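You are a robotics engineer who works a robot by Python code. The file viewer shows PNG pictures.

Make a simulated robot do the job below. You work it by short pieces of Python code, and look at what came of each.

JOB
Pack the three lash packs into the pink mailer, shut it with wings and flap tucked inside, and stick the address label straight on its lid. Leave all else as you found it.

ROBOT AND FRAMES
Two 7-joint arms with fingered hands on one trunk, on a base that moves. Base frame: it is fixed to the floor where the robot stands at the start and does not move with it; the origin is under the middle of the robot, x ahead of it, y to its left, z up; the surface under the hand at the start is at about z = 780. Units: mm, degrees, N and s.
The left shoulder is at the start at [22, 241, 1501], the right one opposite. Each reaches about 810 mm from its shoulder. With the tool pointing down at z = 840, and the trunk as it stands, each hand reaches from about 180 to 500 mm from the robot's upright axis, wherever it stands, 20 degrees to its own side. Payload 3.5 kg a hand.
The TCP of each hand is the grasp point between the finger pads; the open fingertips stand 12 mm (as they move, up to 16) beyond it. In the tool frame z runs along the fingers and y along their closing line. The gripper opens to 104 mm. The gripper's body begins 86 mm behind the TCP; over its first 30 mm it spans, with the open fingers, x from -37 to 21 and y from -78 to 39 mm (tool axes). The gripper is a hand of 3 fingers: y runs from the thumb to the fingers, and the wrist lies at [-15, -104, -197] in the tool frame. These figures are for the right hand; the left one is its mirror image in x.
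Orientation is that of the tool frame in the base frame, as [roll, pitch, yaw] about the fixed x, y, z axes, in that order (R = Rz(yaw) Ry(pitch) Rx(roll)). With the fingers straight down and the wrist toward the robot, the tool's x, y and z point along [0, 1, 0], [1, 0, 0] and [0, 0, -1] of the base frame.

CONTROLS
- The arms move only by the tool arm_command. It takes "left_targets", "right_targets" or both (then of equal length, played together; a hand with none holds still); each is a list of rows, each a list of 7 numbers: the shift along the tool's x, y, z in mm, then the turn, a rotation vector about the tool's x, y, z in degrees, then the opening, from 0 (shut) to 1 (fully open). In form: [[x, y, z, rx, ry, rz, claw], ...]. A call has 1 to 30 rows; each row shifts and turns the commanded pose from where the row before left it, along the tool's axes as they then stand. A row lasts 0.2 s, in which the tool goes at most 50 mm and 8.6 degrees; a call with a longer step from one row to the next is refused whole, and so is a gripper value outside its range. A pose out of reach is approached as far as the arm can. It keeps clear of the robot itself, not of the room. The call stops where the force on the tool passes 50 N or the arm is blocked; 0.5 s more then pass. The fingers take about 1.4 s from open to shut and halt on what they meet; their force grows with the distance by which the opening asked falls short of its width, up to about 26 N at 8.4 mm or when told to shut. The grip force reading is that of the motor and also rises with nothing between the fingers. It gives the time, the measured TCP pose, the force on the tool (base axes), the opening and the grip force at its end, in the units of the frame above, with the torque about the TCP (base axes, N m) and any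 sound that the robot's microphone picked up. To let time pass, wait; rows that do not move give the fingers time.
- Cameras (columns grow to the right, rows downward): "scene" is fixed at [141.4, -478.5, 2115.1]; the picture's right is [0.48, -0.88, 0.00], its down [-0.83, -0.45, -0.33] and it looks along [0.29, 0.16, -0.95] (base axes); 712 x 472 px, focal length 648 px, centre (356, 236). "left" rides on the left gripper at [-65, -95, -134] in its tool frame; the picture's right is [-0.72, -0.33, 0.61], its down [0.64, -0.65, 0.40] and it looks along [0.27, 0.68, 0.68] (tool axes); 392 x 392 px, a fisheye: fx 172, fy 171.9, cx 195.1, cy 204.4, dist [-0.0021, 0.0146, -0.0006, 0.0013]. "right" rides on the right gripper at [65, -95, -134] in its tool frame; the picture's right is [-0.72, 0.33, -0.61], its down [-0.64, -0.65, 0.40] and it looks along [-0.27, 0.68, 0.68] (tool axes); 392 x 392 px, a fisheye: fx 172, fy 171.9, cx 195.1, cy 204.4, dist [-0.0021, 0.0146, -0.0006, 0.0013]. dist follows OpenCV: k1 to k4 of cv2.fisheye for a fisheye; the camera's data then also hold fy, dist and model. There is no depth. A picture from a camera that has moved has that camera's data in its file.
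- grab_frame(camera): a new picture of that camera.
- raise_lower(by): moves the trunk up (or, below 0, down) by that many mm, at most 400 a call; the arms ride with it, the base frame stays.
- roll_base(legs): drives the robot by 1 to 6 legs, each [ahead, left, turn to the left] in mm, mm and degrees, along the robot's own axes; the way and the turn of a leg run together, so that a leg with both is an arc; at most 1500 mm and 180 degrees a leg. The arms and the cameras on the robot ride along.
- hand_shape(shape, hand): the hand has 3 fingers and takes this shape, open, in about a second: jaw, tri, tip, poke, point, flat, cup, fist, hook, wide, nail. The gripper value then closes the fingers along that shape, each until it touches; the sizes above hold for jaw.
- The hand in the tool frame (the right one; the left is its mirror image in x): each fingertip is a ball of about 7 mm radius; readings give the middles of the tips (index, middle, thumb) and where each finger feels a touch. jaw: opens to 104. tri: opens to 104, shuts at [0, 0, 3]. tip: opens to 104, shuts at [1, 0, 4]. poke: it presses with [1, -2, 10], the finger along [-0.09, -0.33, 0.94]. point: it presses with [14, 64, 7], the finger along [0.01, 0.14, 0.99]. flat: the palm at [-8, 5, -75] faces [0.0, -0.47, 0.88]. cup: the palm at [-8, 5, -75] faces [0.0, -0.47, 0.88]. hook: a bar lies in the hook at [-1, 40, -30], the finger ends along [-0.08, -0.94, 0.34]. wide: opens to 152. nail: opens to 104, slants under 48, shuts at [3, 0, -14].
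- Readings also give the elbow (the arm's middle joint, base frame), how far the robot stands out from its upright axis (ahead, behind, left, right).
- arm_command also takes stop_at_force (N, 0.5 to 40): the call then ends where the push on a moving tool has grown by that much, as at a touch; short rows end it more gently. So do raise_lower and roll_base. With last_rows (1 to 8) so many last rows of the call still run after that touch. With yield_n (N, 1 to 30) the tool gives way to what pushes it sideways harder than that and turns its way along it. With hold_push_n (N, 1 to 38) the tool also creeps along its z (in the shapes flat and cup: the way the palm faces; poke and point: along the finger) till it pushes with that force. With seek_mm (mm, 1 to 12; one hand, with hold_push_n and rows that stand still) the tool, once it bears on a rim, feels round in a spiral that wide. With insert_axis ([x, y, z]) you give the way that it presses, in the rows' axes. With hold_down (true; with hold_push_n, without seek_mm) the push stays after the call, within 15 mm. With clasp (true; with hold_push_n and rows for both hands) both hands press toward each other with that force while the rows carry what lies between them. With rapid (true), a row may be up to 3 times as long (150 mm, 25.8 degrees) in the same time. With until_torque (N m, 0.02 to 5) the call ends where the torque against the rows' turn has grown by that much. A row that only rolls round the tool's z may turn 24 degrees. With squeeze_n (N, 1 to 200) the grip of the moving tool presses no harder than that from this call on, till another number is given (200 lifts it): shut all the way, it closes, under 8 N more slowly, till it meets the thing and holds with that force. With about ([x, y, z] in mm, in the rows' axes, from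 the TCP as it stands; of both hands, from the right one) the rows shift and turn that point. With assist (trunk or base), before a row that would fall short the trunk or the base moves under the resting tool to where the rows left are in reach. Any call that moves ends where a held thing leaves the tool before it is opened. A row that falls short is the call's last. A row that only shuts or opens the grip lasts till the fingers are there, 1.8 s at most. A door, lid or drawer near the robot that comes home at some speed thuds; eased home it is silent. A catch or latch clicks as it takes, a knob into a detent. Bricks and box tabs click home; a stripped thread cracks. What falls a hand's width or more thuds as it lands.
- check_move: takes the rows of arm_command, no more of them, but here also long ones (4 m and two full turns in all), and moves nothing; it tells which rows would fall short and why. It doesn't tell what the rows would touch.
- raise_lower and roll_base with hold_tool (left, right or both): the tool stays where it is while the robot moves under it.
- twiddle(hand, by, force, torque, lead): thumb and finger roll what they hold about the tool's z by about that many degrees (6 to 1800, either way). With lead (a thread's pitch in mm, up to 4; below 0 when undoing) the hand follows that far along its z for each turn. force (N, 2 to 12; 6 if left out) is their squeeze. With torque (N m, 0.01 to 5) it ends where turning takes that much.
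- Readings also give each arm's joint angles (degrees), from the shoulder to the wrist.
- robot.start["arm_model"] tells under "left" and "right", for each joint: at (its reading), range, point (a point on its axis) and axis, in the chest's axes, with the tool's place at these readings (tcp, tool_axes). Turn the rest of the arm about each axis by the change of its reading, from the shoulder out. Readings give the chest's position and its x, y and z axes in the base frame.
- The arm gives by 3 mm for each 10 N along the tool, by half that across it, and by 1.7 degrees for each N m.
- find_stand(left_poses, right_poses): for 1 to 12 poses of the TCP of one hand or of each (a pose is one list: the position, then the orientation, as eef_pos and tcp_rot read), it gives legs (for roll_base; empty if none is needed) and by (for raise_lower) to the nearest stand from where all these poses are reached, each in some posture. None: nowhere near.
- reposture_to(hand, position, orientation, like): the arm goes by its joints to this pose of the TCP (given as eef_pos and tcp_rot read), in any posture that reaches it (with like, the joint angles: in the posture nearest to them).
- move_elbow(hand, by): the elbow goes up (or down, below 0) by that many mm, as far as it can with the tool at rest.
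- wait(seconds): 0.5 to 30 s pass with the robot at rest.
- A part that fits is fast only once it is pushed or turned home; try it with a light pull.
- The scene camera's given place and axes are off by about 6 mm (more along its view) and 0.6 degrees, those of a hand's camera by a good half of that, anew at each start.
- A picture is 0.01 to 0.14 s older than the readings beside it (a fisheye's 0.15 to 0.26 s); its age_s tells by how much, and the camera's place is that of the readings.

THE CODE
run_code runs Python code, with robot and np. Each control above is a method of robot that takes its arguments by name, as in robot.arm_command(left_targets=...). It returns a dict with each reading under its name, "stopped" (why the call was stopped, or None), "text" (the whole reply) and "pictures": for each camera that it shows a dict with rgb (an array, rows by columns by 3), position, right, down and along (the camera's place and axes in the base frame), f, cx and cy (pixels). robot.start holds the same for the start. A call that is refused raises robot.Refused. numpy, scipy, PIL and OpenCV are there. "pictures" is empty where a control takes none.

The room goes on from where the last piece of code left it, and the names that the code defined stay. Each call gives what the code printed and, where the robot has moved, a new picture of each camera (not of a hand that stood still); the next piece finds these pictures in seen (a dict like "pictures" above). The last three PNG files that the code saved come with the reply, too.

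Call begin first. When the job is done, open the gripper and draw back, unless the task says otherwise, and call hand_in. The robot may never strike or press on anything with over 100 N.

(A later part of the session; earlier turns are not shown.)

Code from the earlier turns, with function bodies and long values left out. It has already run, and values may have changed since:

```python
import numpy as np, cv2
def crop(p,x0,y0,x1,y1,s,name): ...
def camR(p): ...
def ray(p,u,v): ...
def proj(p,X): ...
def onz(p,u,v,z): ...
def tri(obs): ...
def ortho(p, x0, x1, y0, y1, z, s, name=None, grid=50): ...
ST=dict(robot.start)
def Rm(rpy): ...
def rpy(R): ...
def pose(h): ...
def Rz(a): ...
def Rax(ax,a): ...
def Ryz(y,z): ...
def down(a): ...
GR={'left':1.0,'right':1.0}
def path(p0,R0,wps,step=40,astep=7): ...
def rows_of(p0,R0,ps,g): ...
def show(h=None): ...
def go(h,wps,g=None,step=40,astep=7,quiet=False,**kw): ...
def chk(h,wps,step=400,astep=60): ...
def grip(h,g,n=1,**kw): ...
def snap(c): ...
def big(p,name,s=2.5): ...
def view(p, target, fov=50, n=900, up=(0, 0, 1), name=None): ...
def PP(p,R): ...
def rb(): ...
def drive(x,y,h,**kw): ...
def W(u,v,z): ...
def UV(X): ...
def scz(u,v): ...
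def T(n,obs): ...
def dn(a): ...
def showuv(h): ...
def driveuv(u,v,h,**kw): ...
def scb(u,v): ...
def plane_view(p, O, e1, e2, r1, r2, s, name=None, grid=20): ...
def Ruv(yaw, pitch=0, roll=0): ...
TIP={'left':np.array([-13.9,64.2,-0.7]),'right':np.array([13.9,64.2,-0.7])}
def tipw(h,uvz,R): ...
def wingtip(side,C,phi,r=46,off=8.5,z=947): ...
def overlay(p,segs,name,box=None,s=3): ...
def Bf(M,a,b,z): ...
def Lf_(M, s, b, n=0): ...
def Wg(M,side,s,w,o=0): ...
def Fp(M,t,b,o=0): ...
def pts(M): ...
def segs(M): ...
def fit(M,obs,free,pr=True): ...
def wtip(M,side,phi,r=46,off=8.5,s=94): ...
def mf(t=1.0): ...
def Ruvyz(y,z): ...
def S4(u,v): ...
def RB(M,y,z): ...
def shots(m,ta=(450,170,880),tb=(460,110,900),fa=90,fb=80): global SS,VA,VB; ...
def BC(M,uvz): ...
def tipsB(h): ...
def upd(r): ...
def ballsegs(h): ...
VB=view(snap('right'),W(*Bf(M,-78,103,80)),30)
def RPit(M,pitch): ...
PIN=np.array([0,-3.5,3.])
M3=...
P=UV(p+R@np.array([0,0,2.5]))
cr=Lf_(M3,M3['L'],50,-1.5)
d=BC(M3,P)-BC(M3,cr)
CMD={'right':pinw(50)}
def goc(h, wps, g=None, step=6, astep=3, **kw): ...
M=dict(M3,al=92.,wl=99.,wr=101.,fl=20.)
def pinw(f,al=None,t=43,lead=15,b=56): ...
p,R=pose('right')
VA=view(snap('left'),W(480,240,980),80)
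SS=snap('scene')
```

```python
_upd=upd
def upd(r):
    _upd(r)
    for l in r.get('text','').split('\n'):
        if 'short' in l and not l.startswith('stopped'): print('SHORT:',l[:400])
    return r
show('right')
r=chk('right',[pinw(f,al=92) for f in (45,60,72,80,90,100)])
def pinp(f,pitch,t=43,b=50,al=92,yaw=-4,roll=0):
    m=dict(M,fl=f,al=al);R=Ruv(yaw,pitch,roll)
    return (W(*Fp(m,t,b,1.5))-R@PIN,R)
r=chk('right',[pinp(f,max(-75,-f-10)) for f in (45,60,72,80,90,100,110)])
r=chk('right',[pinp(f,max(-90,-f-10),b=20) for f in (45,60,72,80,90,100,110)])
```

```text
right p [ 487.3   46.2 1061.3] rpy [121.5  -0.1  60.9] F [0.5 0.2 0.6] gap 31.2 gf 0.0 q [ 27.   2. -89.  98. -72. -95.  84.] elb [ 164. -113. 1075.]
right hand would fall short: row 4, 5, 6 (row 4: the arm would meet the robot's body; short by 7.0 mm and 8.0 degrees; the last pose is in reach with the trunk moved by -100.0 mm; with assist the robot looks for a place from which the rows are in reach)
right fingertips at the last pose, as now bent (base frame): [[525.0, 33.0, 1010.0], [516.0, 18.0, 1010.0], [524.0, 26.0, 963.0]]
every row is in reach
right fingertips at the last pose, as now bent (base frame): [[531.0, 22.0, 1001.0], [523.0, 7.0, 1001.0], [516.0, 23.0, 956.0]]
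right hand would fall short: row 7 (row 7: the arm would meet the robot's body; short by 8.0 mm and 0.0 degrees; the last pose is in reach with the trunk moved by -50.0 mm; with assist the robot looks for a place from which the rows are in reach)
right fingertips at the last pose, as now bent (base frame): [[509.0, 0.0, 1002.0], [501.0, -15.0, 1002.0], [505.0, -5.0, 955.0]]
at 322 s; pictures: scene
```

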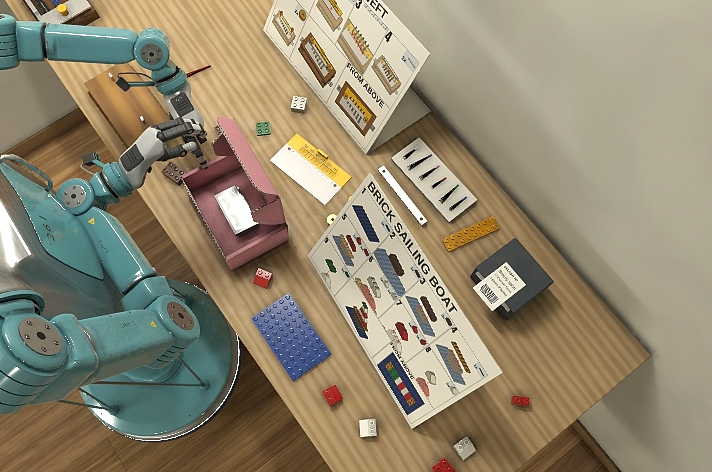

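```python
M.update(yaw=-4.5,u=495.5,v=187.5,al=92.,fl=30.)
def pinp(f,pitch,t=44,b=22,al=92,yaw=-4,roll=0):
    m=dict(M,fl=f,al=al);R=Ruv(yaw,pitch,roll)
    return (W(*Fp(m,t,b,1.5))-R@PIN,R)
go('right',[pinp(30,-32,t=95)],step=15,astep=5,quiet=True)
go('right',[pinp(30,-32,t=68)],step=8,quiet=True)
seq=[pinp(f,max(-86,-f-12),al=min(95,92+(f-30)/15)) for f in range(36,109,6)]
chk('right',[pinp(30,-32)]+seq)
VA=view(snap('left'),W(480,240,980),80);overlay(VA,segs(M),'b.png',s=1)
VB=view(snap('right'),W(480,220,1000),70);overlay(VB,segs(M),'a.png',s=1)
```

```text
SHORT: right hand out of reach, approached as far as the arm can: row 1 (row 1: the arm would meet the robot's body; short by 9.0 mm and 4.0 degrees)
every row is in reach
right fingertips at the last pose, as now bent (base frame): [[519.0, -3.0, 1004.0], [511.0, -17.0, 1004.0], [513.0, -6.0, 958.0]]
at 325 s; pictures: scene, right, left, b.png, a.png
```

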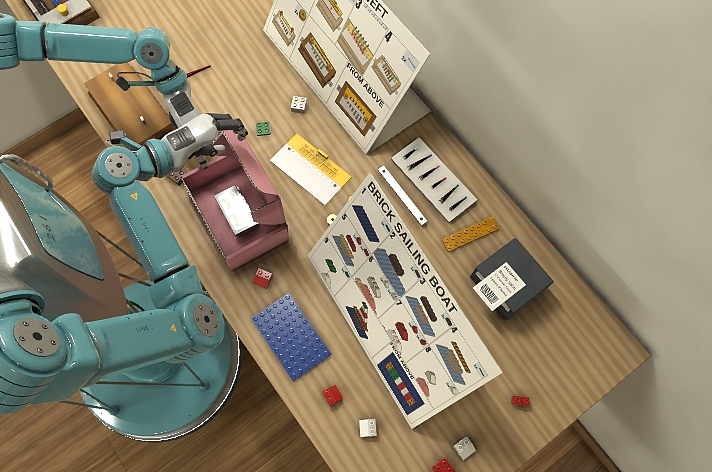

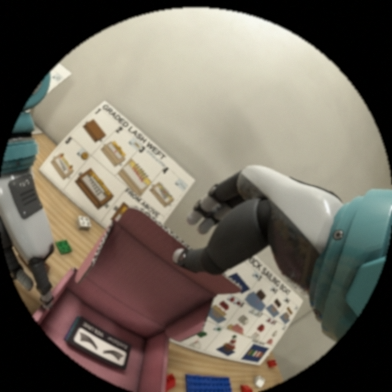

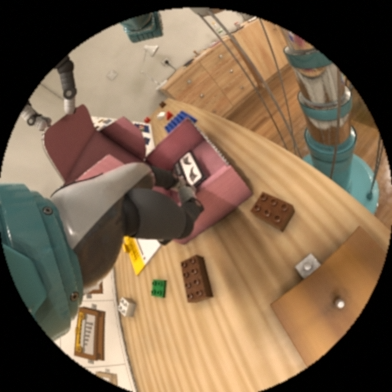

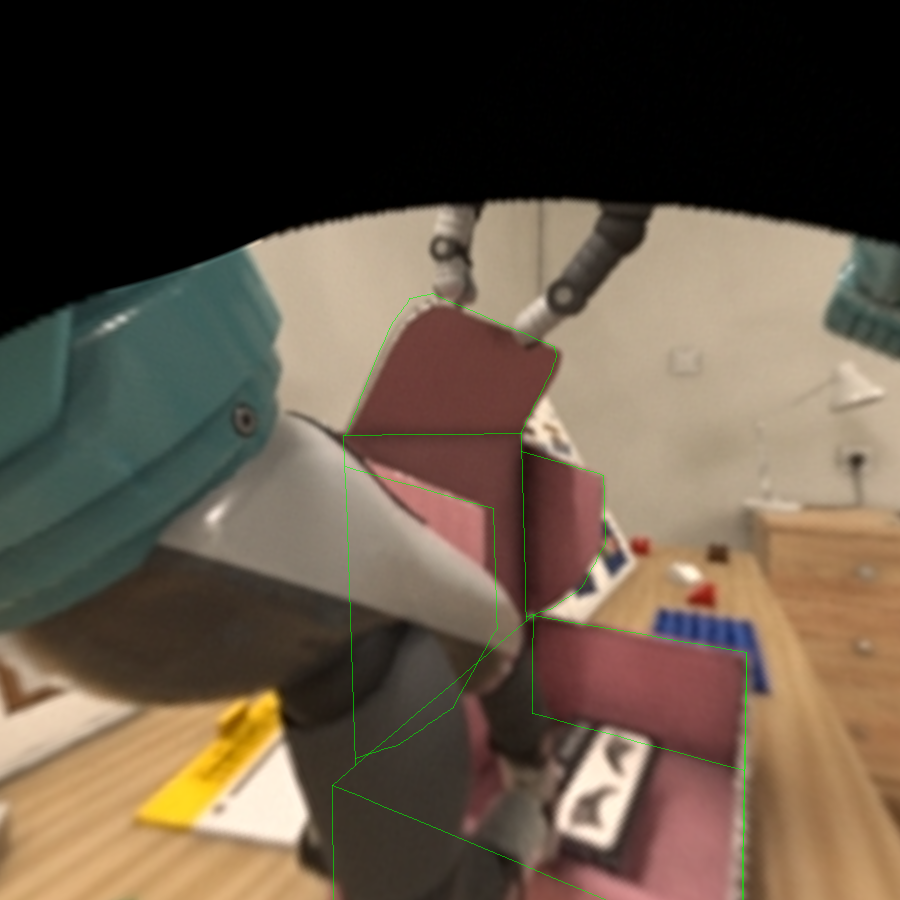

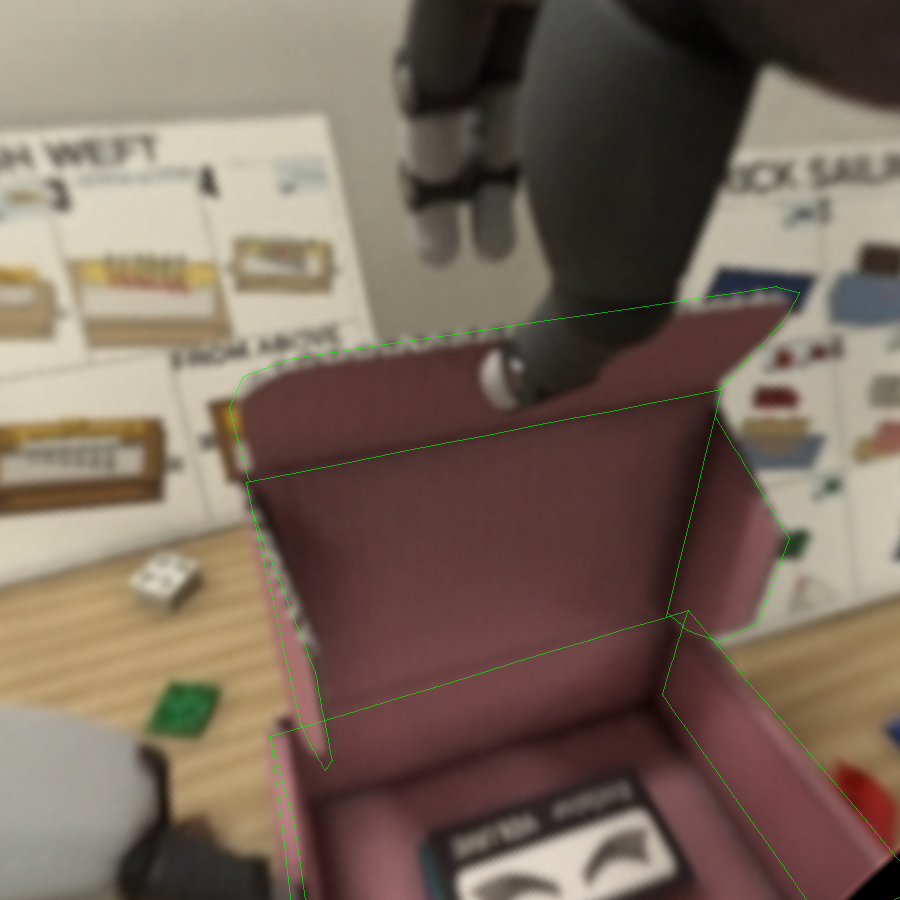

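```python
go('right',[pinp(31,-32)],step=6,quiet=True)
grip('right',0,n=2,squeeze_n=22);tipsB('right')
CMD['right']=pose('right')
for k in (slice(0,5),slice(5,9),slice(9,13)):
    goc('right',seq[k]);mf(0.6);tipsB('right');print(UV(ST['right_wrist_torque'])*100)
shots(dict(M,fl=102,al=95),ta=(480,240,980),fa=80,tb=(480,220,970),fb=80)
```

```text
right p [ 528.7  -14.4 1031.2] rpy [148.   -0.1  61.1] F [-0.1 -0.6  0.5] gap 0.1 gf 22.1 q [ 33.   8. -74. 106. -36. -91.  74.] elb [ 185. -154. 1092.]
right tips(box) [ -7.   33.7 250.1] [ -5.4  13.2 249. ] [-17.2  24.6 244.2] touch [-10.4  34.6 248. ] [-10.4  11.8 246.3] [-12.5  23.1 247.4]
meanF L [ 0.5  0.6 10.9] R [-0.7  2.2  2.2] touch [[-13.9, 62.8, 3.9], None, None] [[4.3, 2.1, 2.3], [-11.2, 1.0, 3.6], [-1.3, -1.5, 3.2]]
right tips(box) [-23.5  26.6 241.7] [-22.3  11.5 239.7] [-28.3  22.1 230.1] touch [-25.9  27.  238.2] [-24.9  11.5 236.8] [-26.1  21.4 234.5]
[1.2 9.4 2. ]
meanF L [0.6 0.5 9.8] R [-1.  -0.4  4.2] touch [[-13.4, 62.1, 3.8], None, None] [[5.8, 2.7, 3.1], [-12.6, 1.7, 3.3], [-0.5, -0.8, 4.3]]
right tips(box) [-30.   28.  226.1] [-29.2   9.6 225.1] [-31.9  20.5 213.4] touch [-31.1  27.5 221.8] [-30.9   9.1 220.8] [-30.1  21.2 218.2]
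[-6.3 -0.7 -2. ]
meanF L [ 0.7 -0.  10.3] R [-0.7 -0.5  5.4] touch [[-14.1, 63.3, 4.2], None, None] [[4.9, 1.3, 2.9], [-9.8, 1.3, 5.0], [-0.5, -2.5, 2.8]]
right tips(box) [-30.3  25.7 208.8] [-28.2  11.5 209.2] [-30.9  19.9 196.3] touch [-30.6  26.1 204.4] [-28.4  11.5 204.3] [-30.9  20.7 200.6]
[-9.5 -5.6 -5. ]
at 338 s; pictures: scene, right, a.png, b.png, c.png
```

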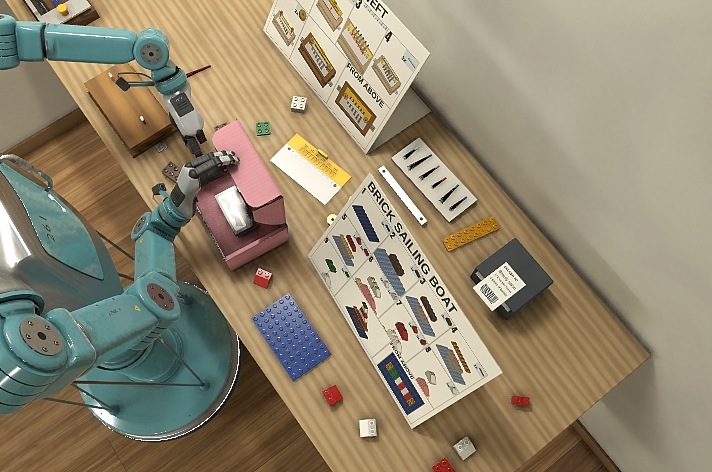

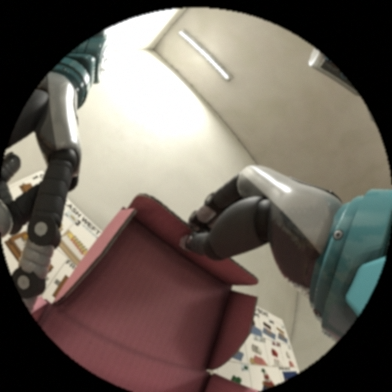

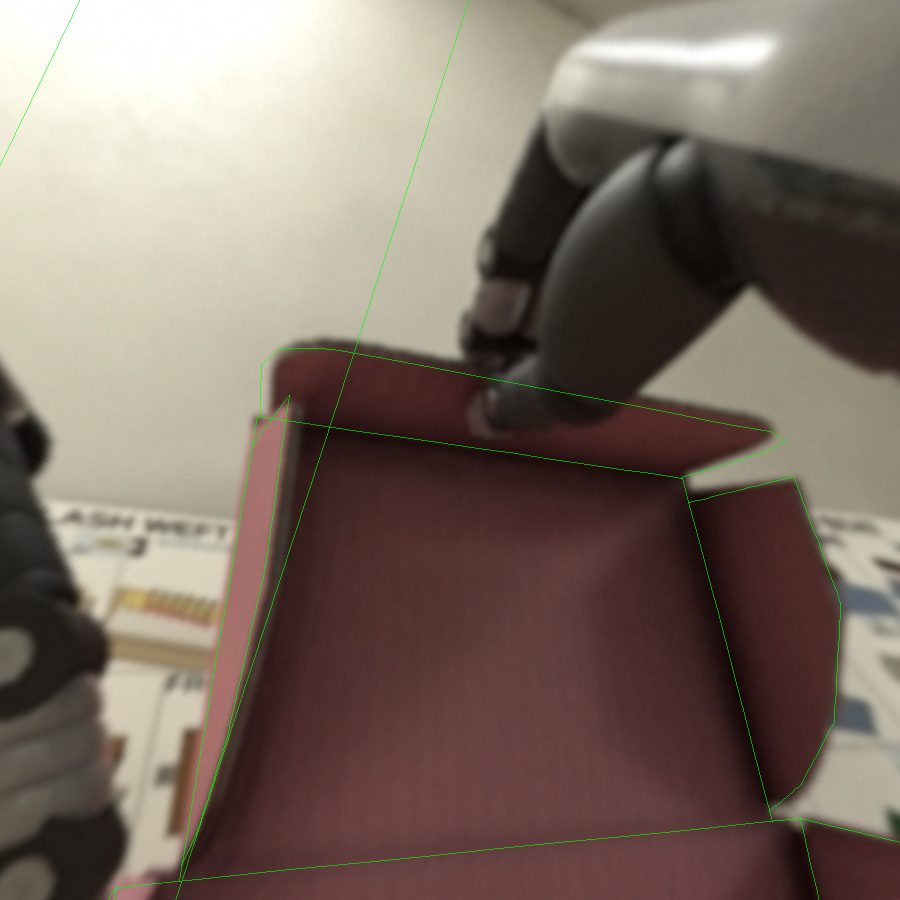

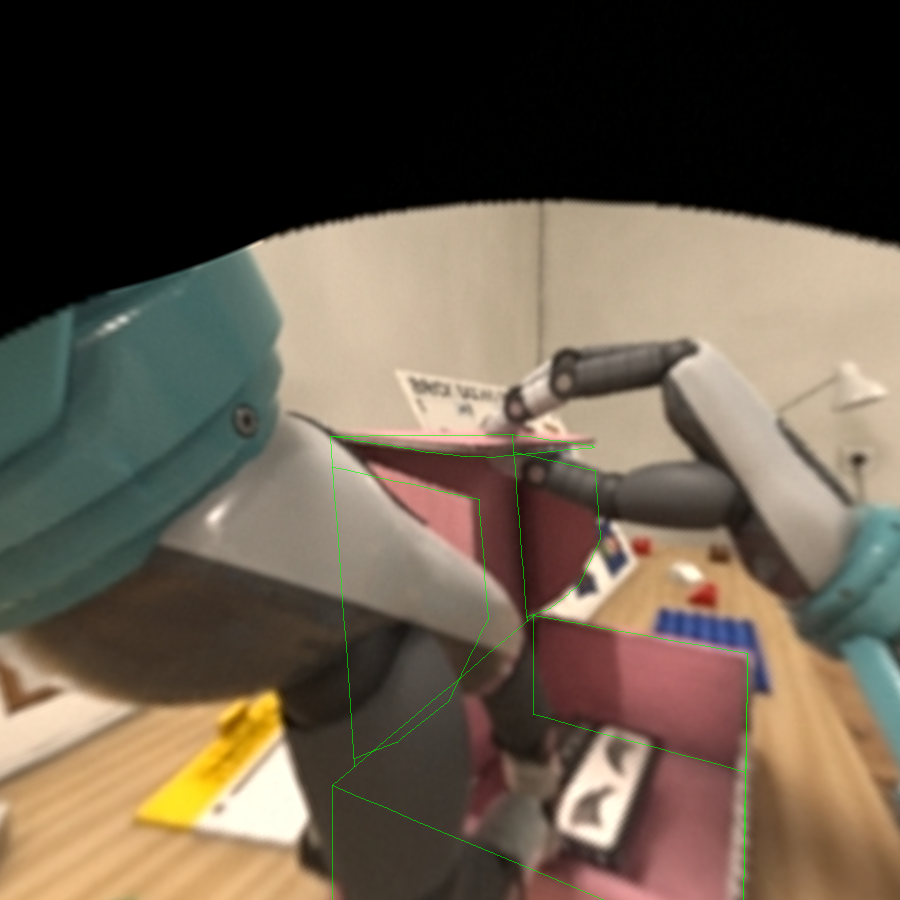

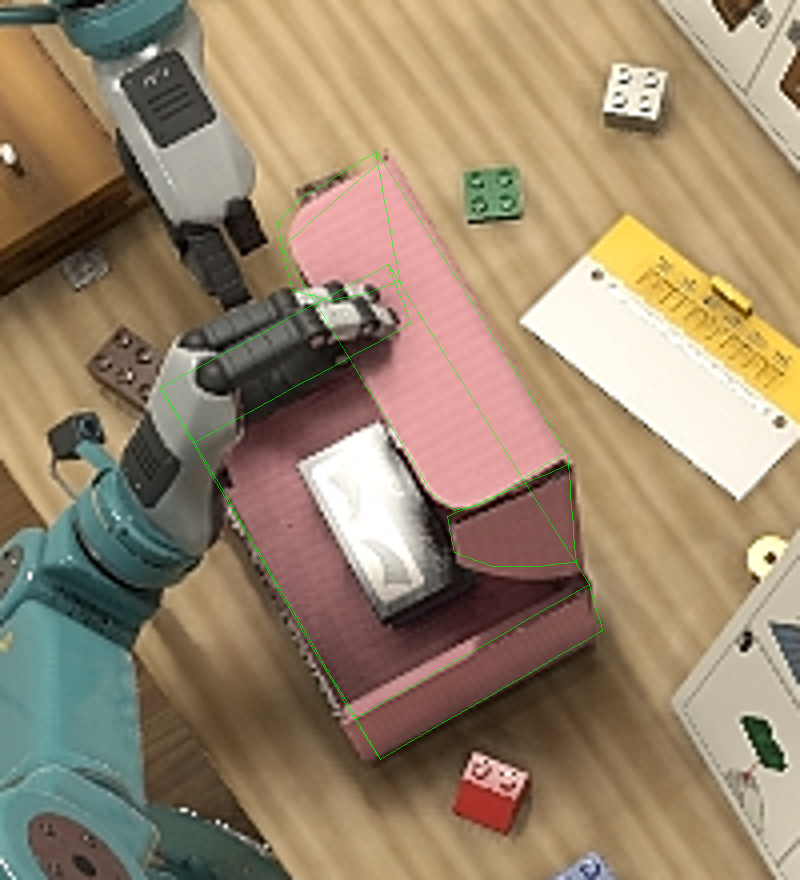

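```python
goc('right',[pinp(114,-86,al=95)]);mf(0.6)
goc('right',[pinp(f,-f+2,al=93) for f in (88,80,72,68)]);mf(0.6);print(UV(ST['right_wrist_torque'])*100)
grip('right',0.3)
p,R=pose('right')
go('right',[(p-R[:,2]*35+[0,0,5],None)],step=10,quiet=True)
go('right',[(W(420,170,1075),Ruv(-4,-25))],step=15,astep=5,quiet=True)
shots(dict(M,fl=68,al=93),ta=(450,240,940),fa=90,tb=(460,200,940),fb=80)
```

```text
meanF L [ 0.2 -0.4 10. ] R [-0.7  1.1  5.8] touch [[-13.8, 63.0, 3.5], None, None] [[2.2, 1.2, 3.7], [-9.6, 1.9, 5.5], [-1.2, -3.3, 1.9]]
meanF L [ 0.2  0.5 10.2] R [0.6 0.3 0.1] touch [[-12.2, 62.1, 3.6], None, None] [[2.2, 1.5, 1.5], [-9.5, 1.2, 4.1], [-1.5, -2.9, 3.4]]
[-5.3  4.2  2. ]
right p [ 509.    -3.  1010.9] rpy [113.5  -0.2  60.9] F [ 0.1 -0.2 -0.3] gap 30.3 gf 0.0 q [ 23.   6. -83.  84. -83. -86. 101.] elb [ 139. -122. 1063.]
SHORT: right hand out of reach, approached as far as the arm can: row 4 (row 4: the arm would meet the robot's body; short by 7.0 mm and 5.0 degrees)
at 347 s; pictures: scene, right, a.png, b.png, c.png
```

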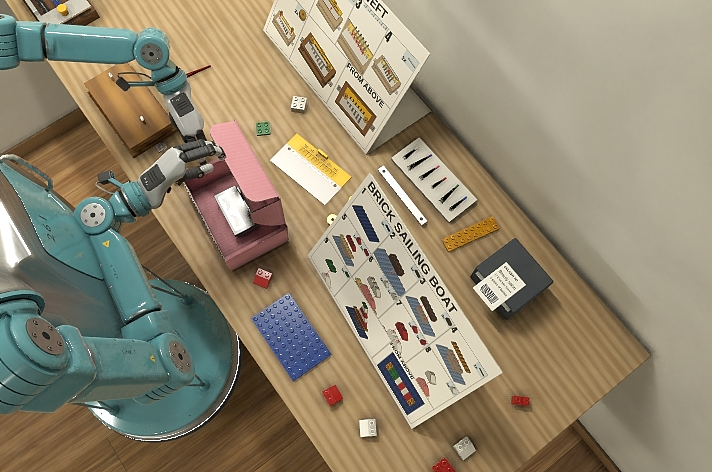

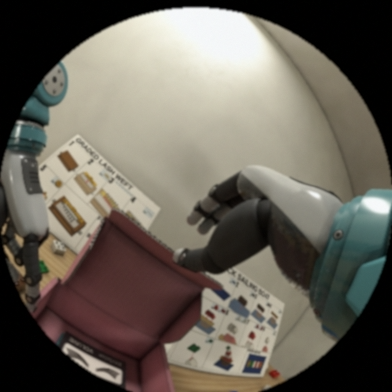

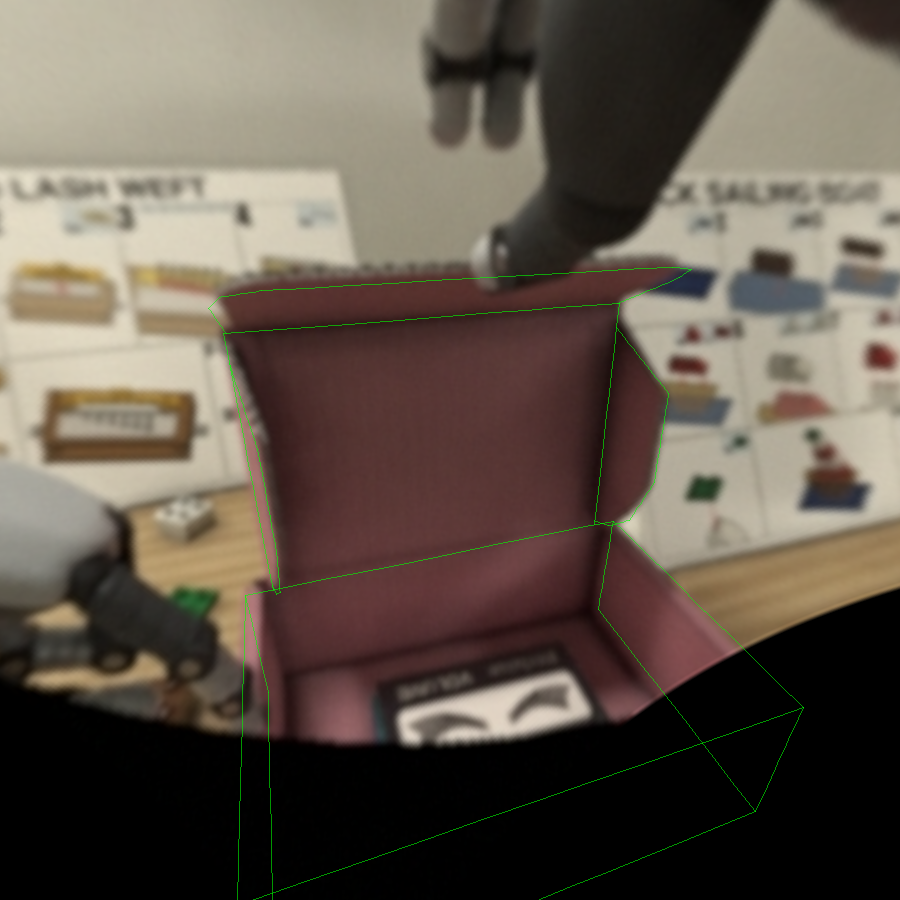

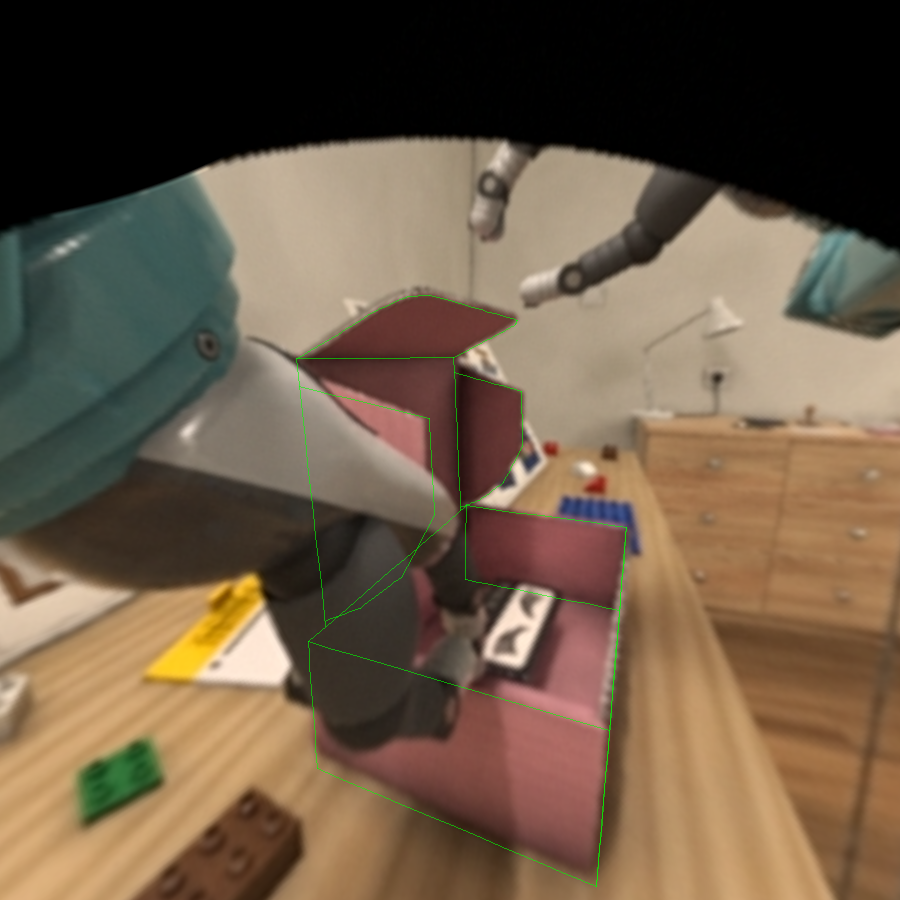

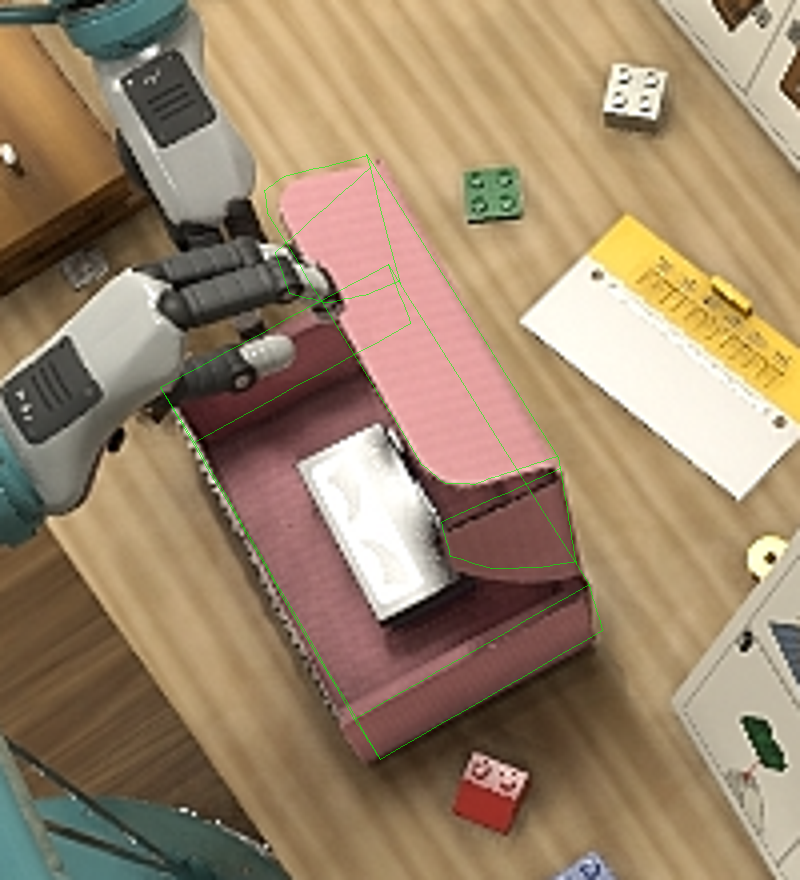

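```python
M.update(al=93.,fl=66.,u=496.,yaw=-4.8,v=187.)
showuv('right');show('right')
def twoc(al,fl,sf=95,t=38,b=55,hov=0,pitch=None,d=None,m0=None):
    m=dict(m0 or M,al=al,fl=fl)
    F=Lf_(m,sf,b,-10);Tt=Fp(m,t,b,10+hov)
    e=BC(m,F)-BC(m,Tt)
    if pitch is None: pitch=-np.degrees(np.arctan2(e[2],e[0]));d=np.linalg.norm(e)
    R=Ruv(m['yaw'],pitch);p=W(*F)-R@np.array([0,d/2-0.5,3.7])
    return (p,R),float(np.clip((d-14.5)/104,0,1)),pitch
plan=[twoc(100,66,112,pitch=5,d=118)]+[twoc(a,66,s,pitch=5,d=118) for a,s in [(90,112),(80,108),(70,104),(60,100),(50,97),(42,95)]]+[twoc(42,66,hov=6,t=42)]+[twoc(a,f) for a,f in [(40,80),(38,95),(35,108),(32,113),(28,113),(23,110)]]
for (p,R),g,pt in plan: print(UV(p),round(g,2),round(pt))
p0=plan[0][0]
r=chk('right',[(p0[0]+[0,0,75],p0[1])]+[x[0] for x in plan])
```

```text
right uv [ 427.9  200.8 1044. ] y [59. -5. 80.] z [ 80.  -6. -60.] tips [ 445.3  204.6 1060.6] [ 443.4  188.6 1059.3] [ 415.7  201.4 1022.2] elb [ 158.  -73. 1060.] Fuv [-0.4  0.  -1.3]
right p [ 472.7    1.1 1044. ] rpy [126.6  -0.2  60.9] F [-0.4  0.2 -1.3] gap 30.4 gf 0.0 q [ 18.  10. -79. 107. -72. -86.  81.] elb [ 112. -133. 1060.]
[472.  244.2 970.9] 1.0 5
[452.8 245.8 974.3] 1.0 5
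[434.  247.4 970.4] 1.0 5
[416.8 248.8 963.5] 1.0 5
[401.7 250.1 953.9] 1.0 5
[388.4 251.2 943. ] 1.0 5
[379.2 252.  933.3] 1.0 5
[398.2 250.4 936. ] 0.65 11
[399.4 250.3 926.1] 0.55 0
[399.4 250.3 918.3] 0.5 -9
[399.2 250.3 910.1] 0.45 -19
[397.8 250.4 903.9] 0.43 -24
[394.5 250.7 896.6] 0.43 -28
[390.3 251.1 887.5] 0.44 -32
right hand would fall short: row 1, 2, 3, 4, 5, 6, 7, 8, 9, 10, 11, 12 (row 1: the arm would meet the robot's body; short by 62.0 mm and 58.0 degrees; another posture of the arm reaches the last pose; with assist the robot looks for a place from which the rows are in reach)
right fingertips at the last pose, as now bent (base frame): [[481.0, 56.0, 896.0], [472.0, 41.0, 895.0], [443.0, 71.0, 872.0]]
at 347 s; pictures: scene
```

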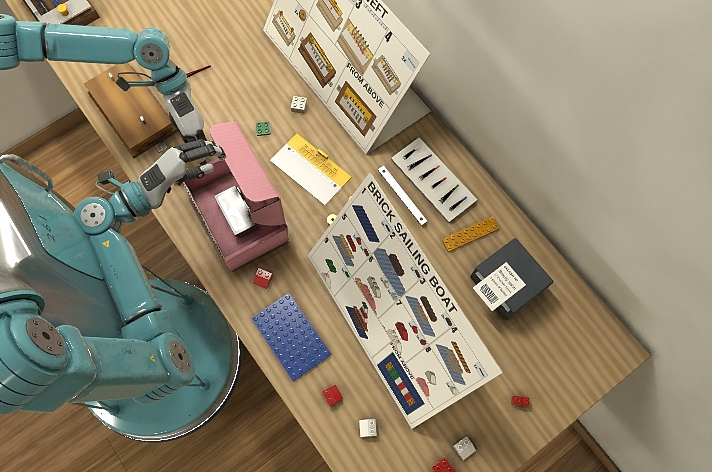

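```python
p,R=pose('left');pL_hold=p.copy();tipL=BC(M,UV(p+R@np.array(ST['left_fingertips'][0])));print(tipL)
go('left',[(p+[0,0,10],None),(p+W(0,15,25),None)],step=6,quiet=True)
p,R=pose('right')
go('right',[(p+W(-5,-70,15),None)],step=15)
r=upd(robot.roll_base(legs=[[-50,60,0]],hold_tool='both'));print(r['stopped'],UV([*rb()[:2],0]));showuv('left');showuv('right')
r=chk('right',[(W(430,170,1075),Ruv(-4,-20)),(p0[0]+[0,0,75],p0[1])]+[x[0] for x in plan])
```

```text
[-81.3 104.1  78.2]
SHORT: right hand out of reach, approached as far as the arm can: row 1 (row 1: the arm would meet the robot's body; short by 11.0 mm and 0.0 degrees)
right p [ 471.6   -2.2 1044. ] rpy [126.6  -0.2  60.9] F [ 1.1 -0.2  0.3] gap 30.4 gf 0.1 q [ 18.  11. -79. 108. -72. -86.  81.] elb [ 110. -137. 1060.]
  err [ 32.7  59.6 -14. ] 0.0 
None [-13.6 249.7   0. ]
left uv [437.8 374.7 877.2] y [  -3. -100.   -1.] z [  -0.    1. -100.] tips [421.8 313.7 877.5] [448.1 381.6 935. ] [418.3 345.4 904. ] elb [ 217.  599. 1142.] Fuv [0.5 0.1 0.2]
right uv [ 429.   195.2 1043.6] y [59. -5. 80.] z [ 80.  -6. -59.] tips [ 446.4  199.  1060.2] [ 444.4  183.  1058.9] [ 416.8  195.9 1021.8] elb [ 120.  -69. 1073.] Fuv [-0.5  0.8 -0.4]
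every row is in reach
right fingertips at the last pose, as now bent (base frame): [[481.0, 58.0, 897.0], [472.0, 43.0, 897.0], [443.0, 73.0, 873.0]]
at 352 s; pictures: scene, right, left
```

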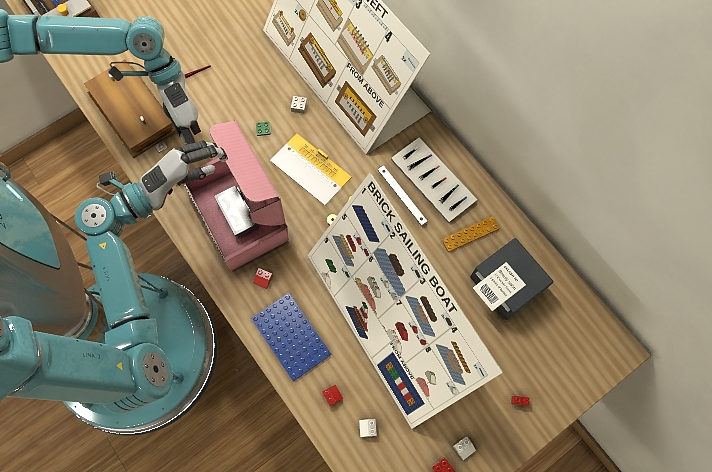

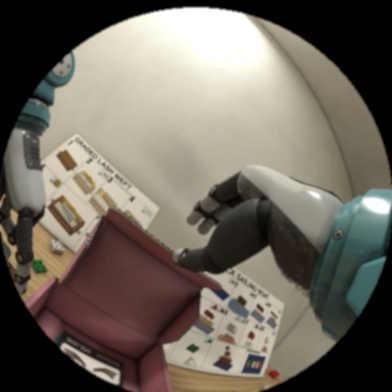

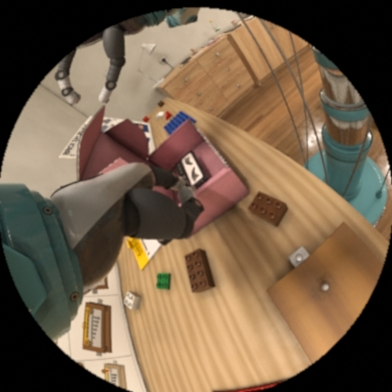

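```python
go('right',[(W(430,180,1075),Ruv(-4,-20)),(p0[0]+[0,0,85],p0[1])],step=15,astep=5,g=1.0);showuv('right')
TIP['left']=np.array(ST['left_fingertips'][0]);RP=Ruv(-92,0)
go('left',[tipw('left',Bf(M,-78,106,90),RP)],step=8,quiet=True);tipsB('left')
go('left',[tipw('left',Bf(M,-78,106,74),RP)],step=2,stop_at_force=2.5,quiet=True);tipsB('left')
VB=view(snap('right'),W(*Bf(M,-70,50,100)),70);overlay(VB,segs(M)+ballsegs('left'),'a.png',s=1)
overlay(snap('scene'),ballsegs('left'),'c.png',(170,130,250,200),10)
```

```text
right p [ 531.5   23.  1056.6] rpy [-174.6    0.1   60.1] F [ 0.2  0.4 -0.2] gap 97.7 gf 0.0 q [  43.   -2.  -45.   94.    3. -104.   49.] elb [ 231.  -64. 1133.]
  err [0.5 1.2 0.7] 0.4 
right uv [ 472.   245.5 1056.6] y [99. -9. -9.] z [  -9.    1. -100.] tips [ 529.8  247.1 1048.8] [ 529.3  229.3 1046.1] [ 413.3  250.1 1060.2] elb [ 236.   40. 1133.] Fuv [ 0.   0.4 -0.2]
left tips(box) [-76.7 105.3  89.7] [-56.4 175.4 146.9] [-82.9 136.8 116. ] touch
STOPPED stopped in row 7 (left hand): the force on the tool changed by as much as was asked; the commanded pose now lies on the row's line, as far along as the tool got
left tips(box) [-78.5 104.3  79.5] [-57.4 176.6 137. ] [-84.  137.8 106.2] touch [-78.1 105.4  73.4] None None
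at 358 s; pictures: scene, right, left, a.png, c.png
```

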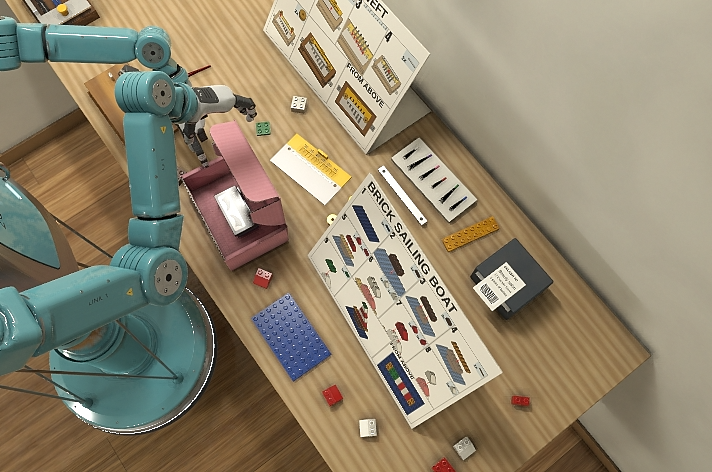

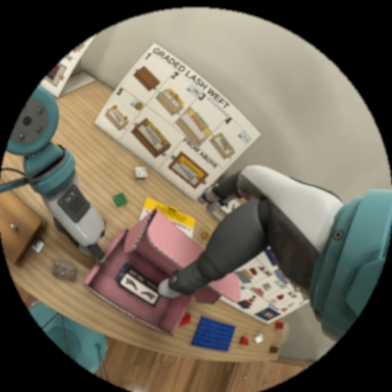

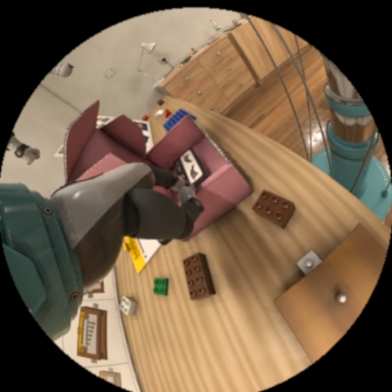

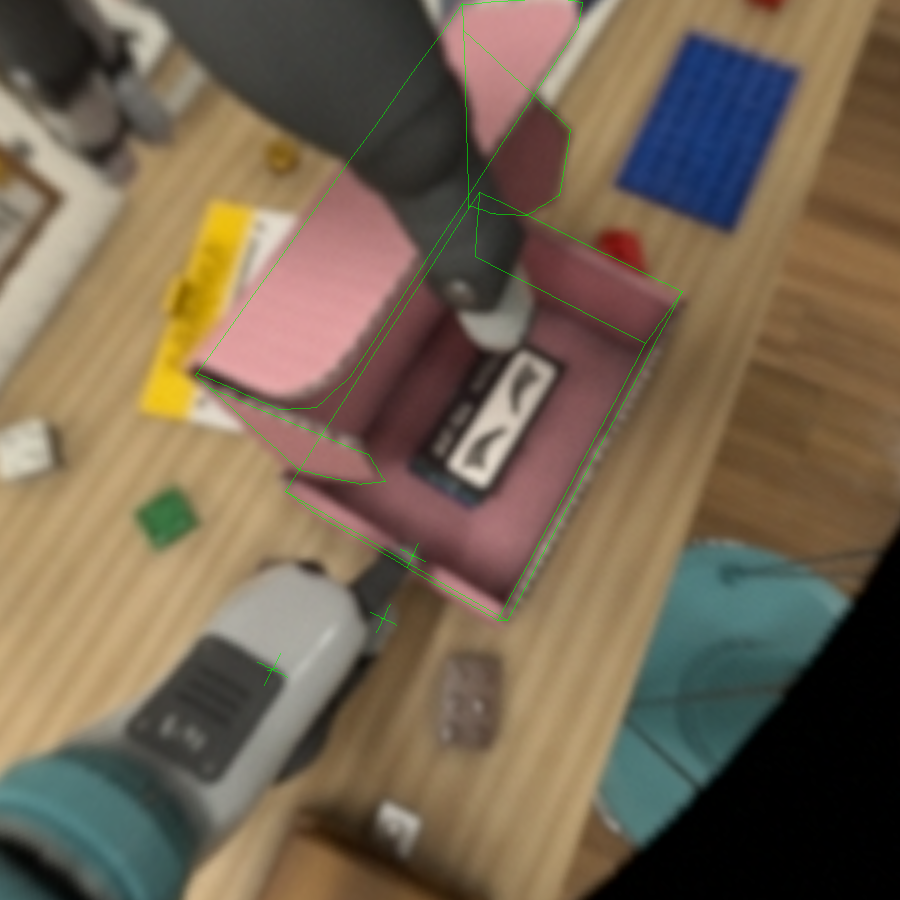

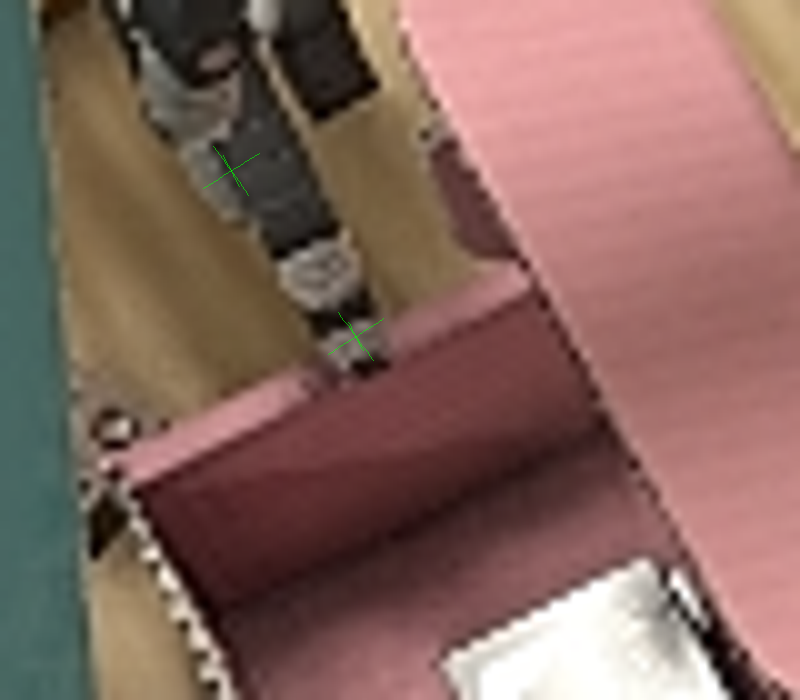

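```python
r=upd(robot.arm_command(left_targets=[[0,-1,-1,0,0,0,1.0],[0,0,1,0,0,0,1.0]]))
r=upd(robot.arm_command(left_targets=[[0,0,0,0,0,0,1.0]]*10,hold_push_n=13,hold_down=True));print(r['stopped']);tipsB('left');showuv('left')
go('right',[plan[0][0]],step=10,quiet=True);tipsB('right')
CMD['right']=pose('right')
for aa in ([(95,112),(90,112),(85,110),(80,108)],[(75,106),(70,104),(65,102),(60,100),(55,99)]):
    goc('right',[twoc(a,66,s,pitch=5,d=118)[0] for a,s in aa]);mf(0.6);tipsB('right')
shots(dict(M,al=55),ta=(430,240,900),fa=90,tb=(430,220,900),fb=90)
```

```text
None
left tips(box) [-76.5 103.5  78.1] [-55.4 177.3 133.6] [-82.  137.8 103.9] touch [-75.5 104.6  73.6] None None
left uv [445.3 359.5 856.1] y [  -4. -100.    3.] z [  -0.   -3. -100.] tips [428.4 296.6 858.1] [455.6 368.3 913.6] [425.8 331.2 883.9] elb [ 222.  578. 1137.] Fuv [-1.2  2.3 12.1]
right tips(box) [ 28.2  62.2 182.9] [ 29.2  44.4 180.1] [-88.1  55.2 193.7] touch
meanF L [-0.7  1.5 12.7] R [ 1.  -0.4  0.9] touch [[-13.7, 62.3, 3.8], None, None] [[7.5, 44.9, -15.2], None, None]
right tips(box) [ -8.6  60.2 183.8] [ -7.2  42.6 181.6] [-124.6   53.3  194.9] touch [-19.7  61.2 203.1] None None
meanF L [-1.   0.5 12.5] R [1.4 0.7 0.8] touch [[-14.6, 62.2, 2.7], None, None] [[6.3, 45.8, 7.7], None, None]
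right tips(box) [-56.9  59.3 160. ] [-47.3  42.1 159.5] [-164.7   52.6  172.4] touch [-60.9  59.6 158. ] None None
at 372 s; pictures: scene, right, left, a.png, b.png, c.png
```

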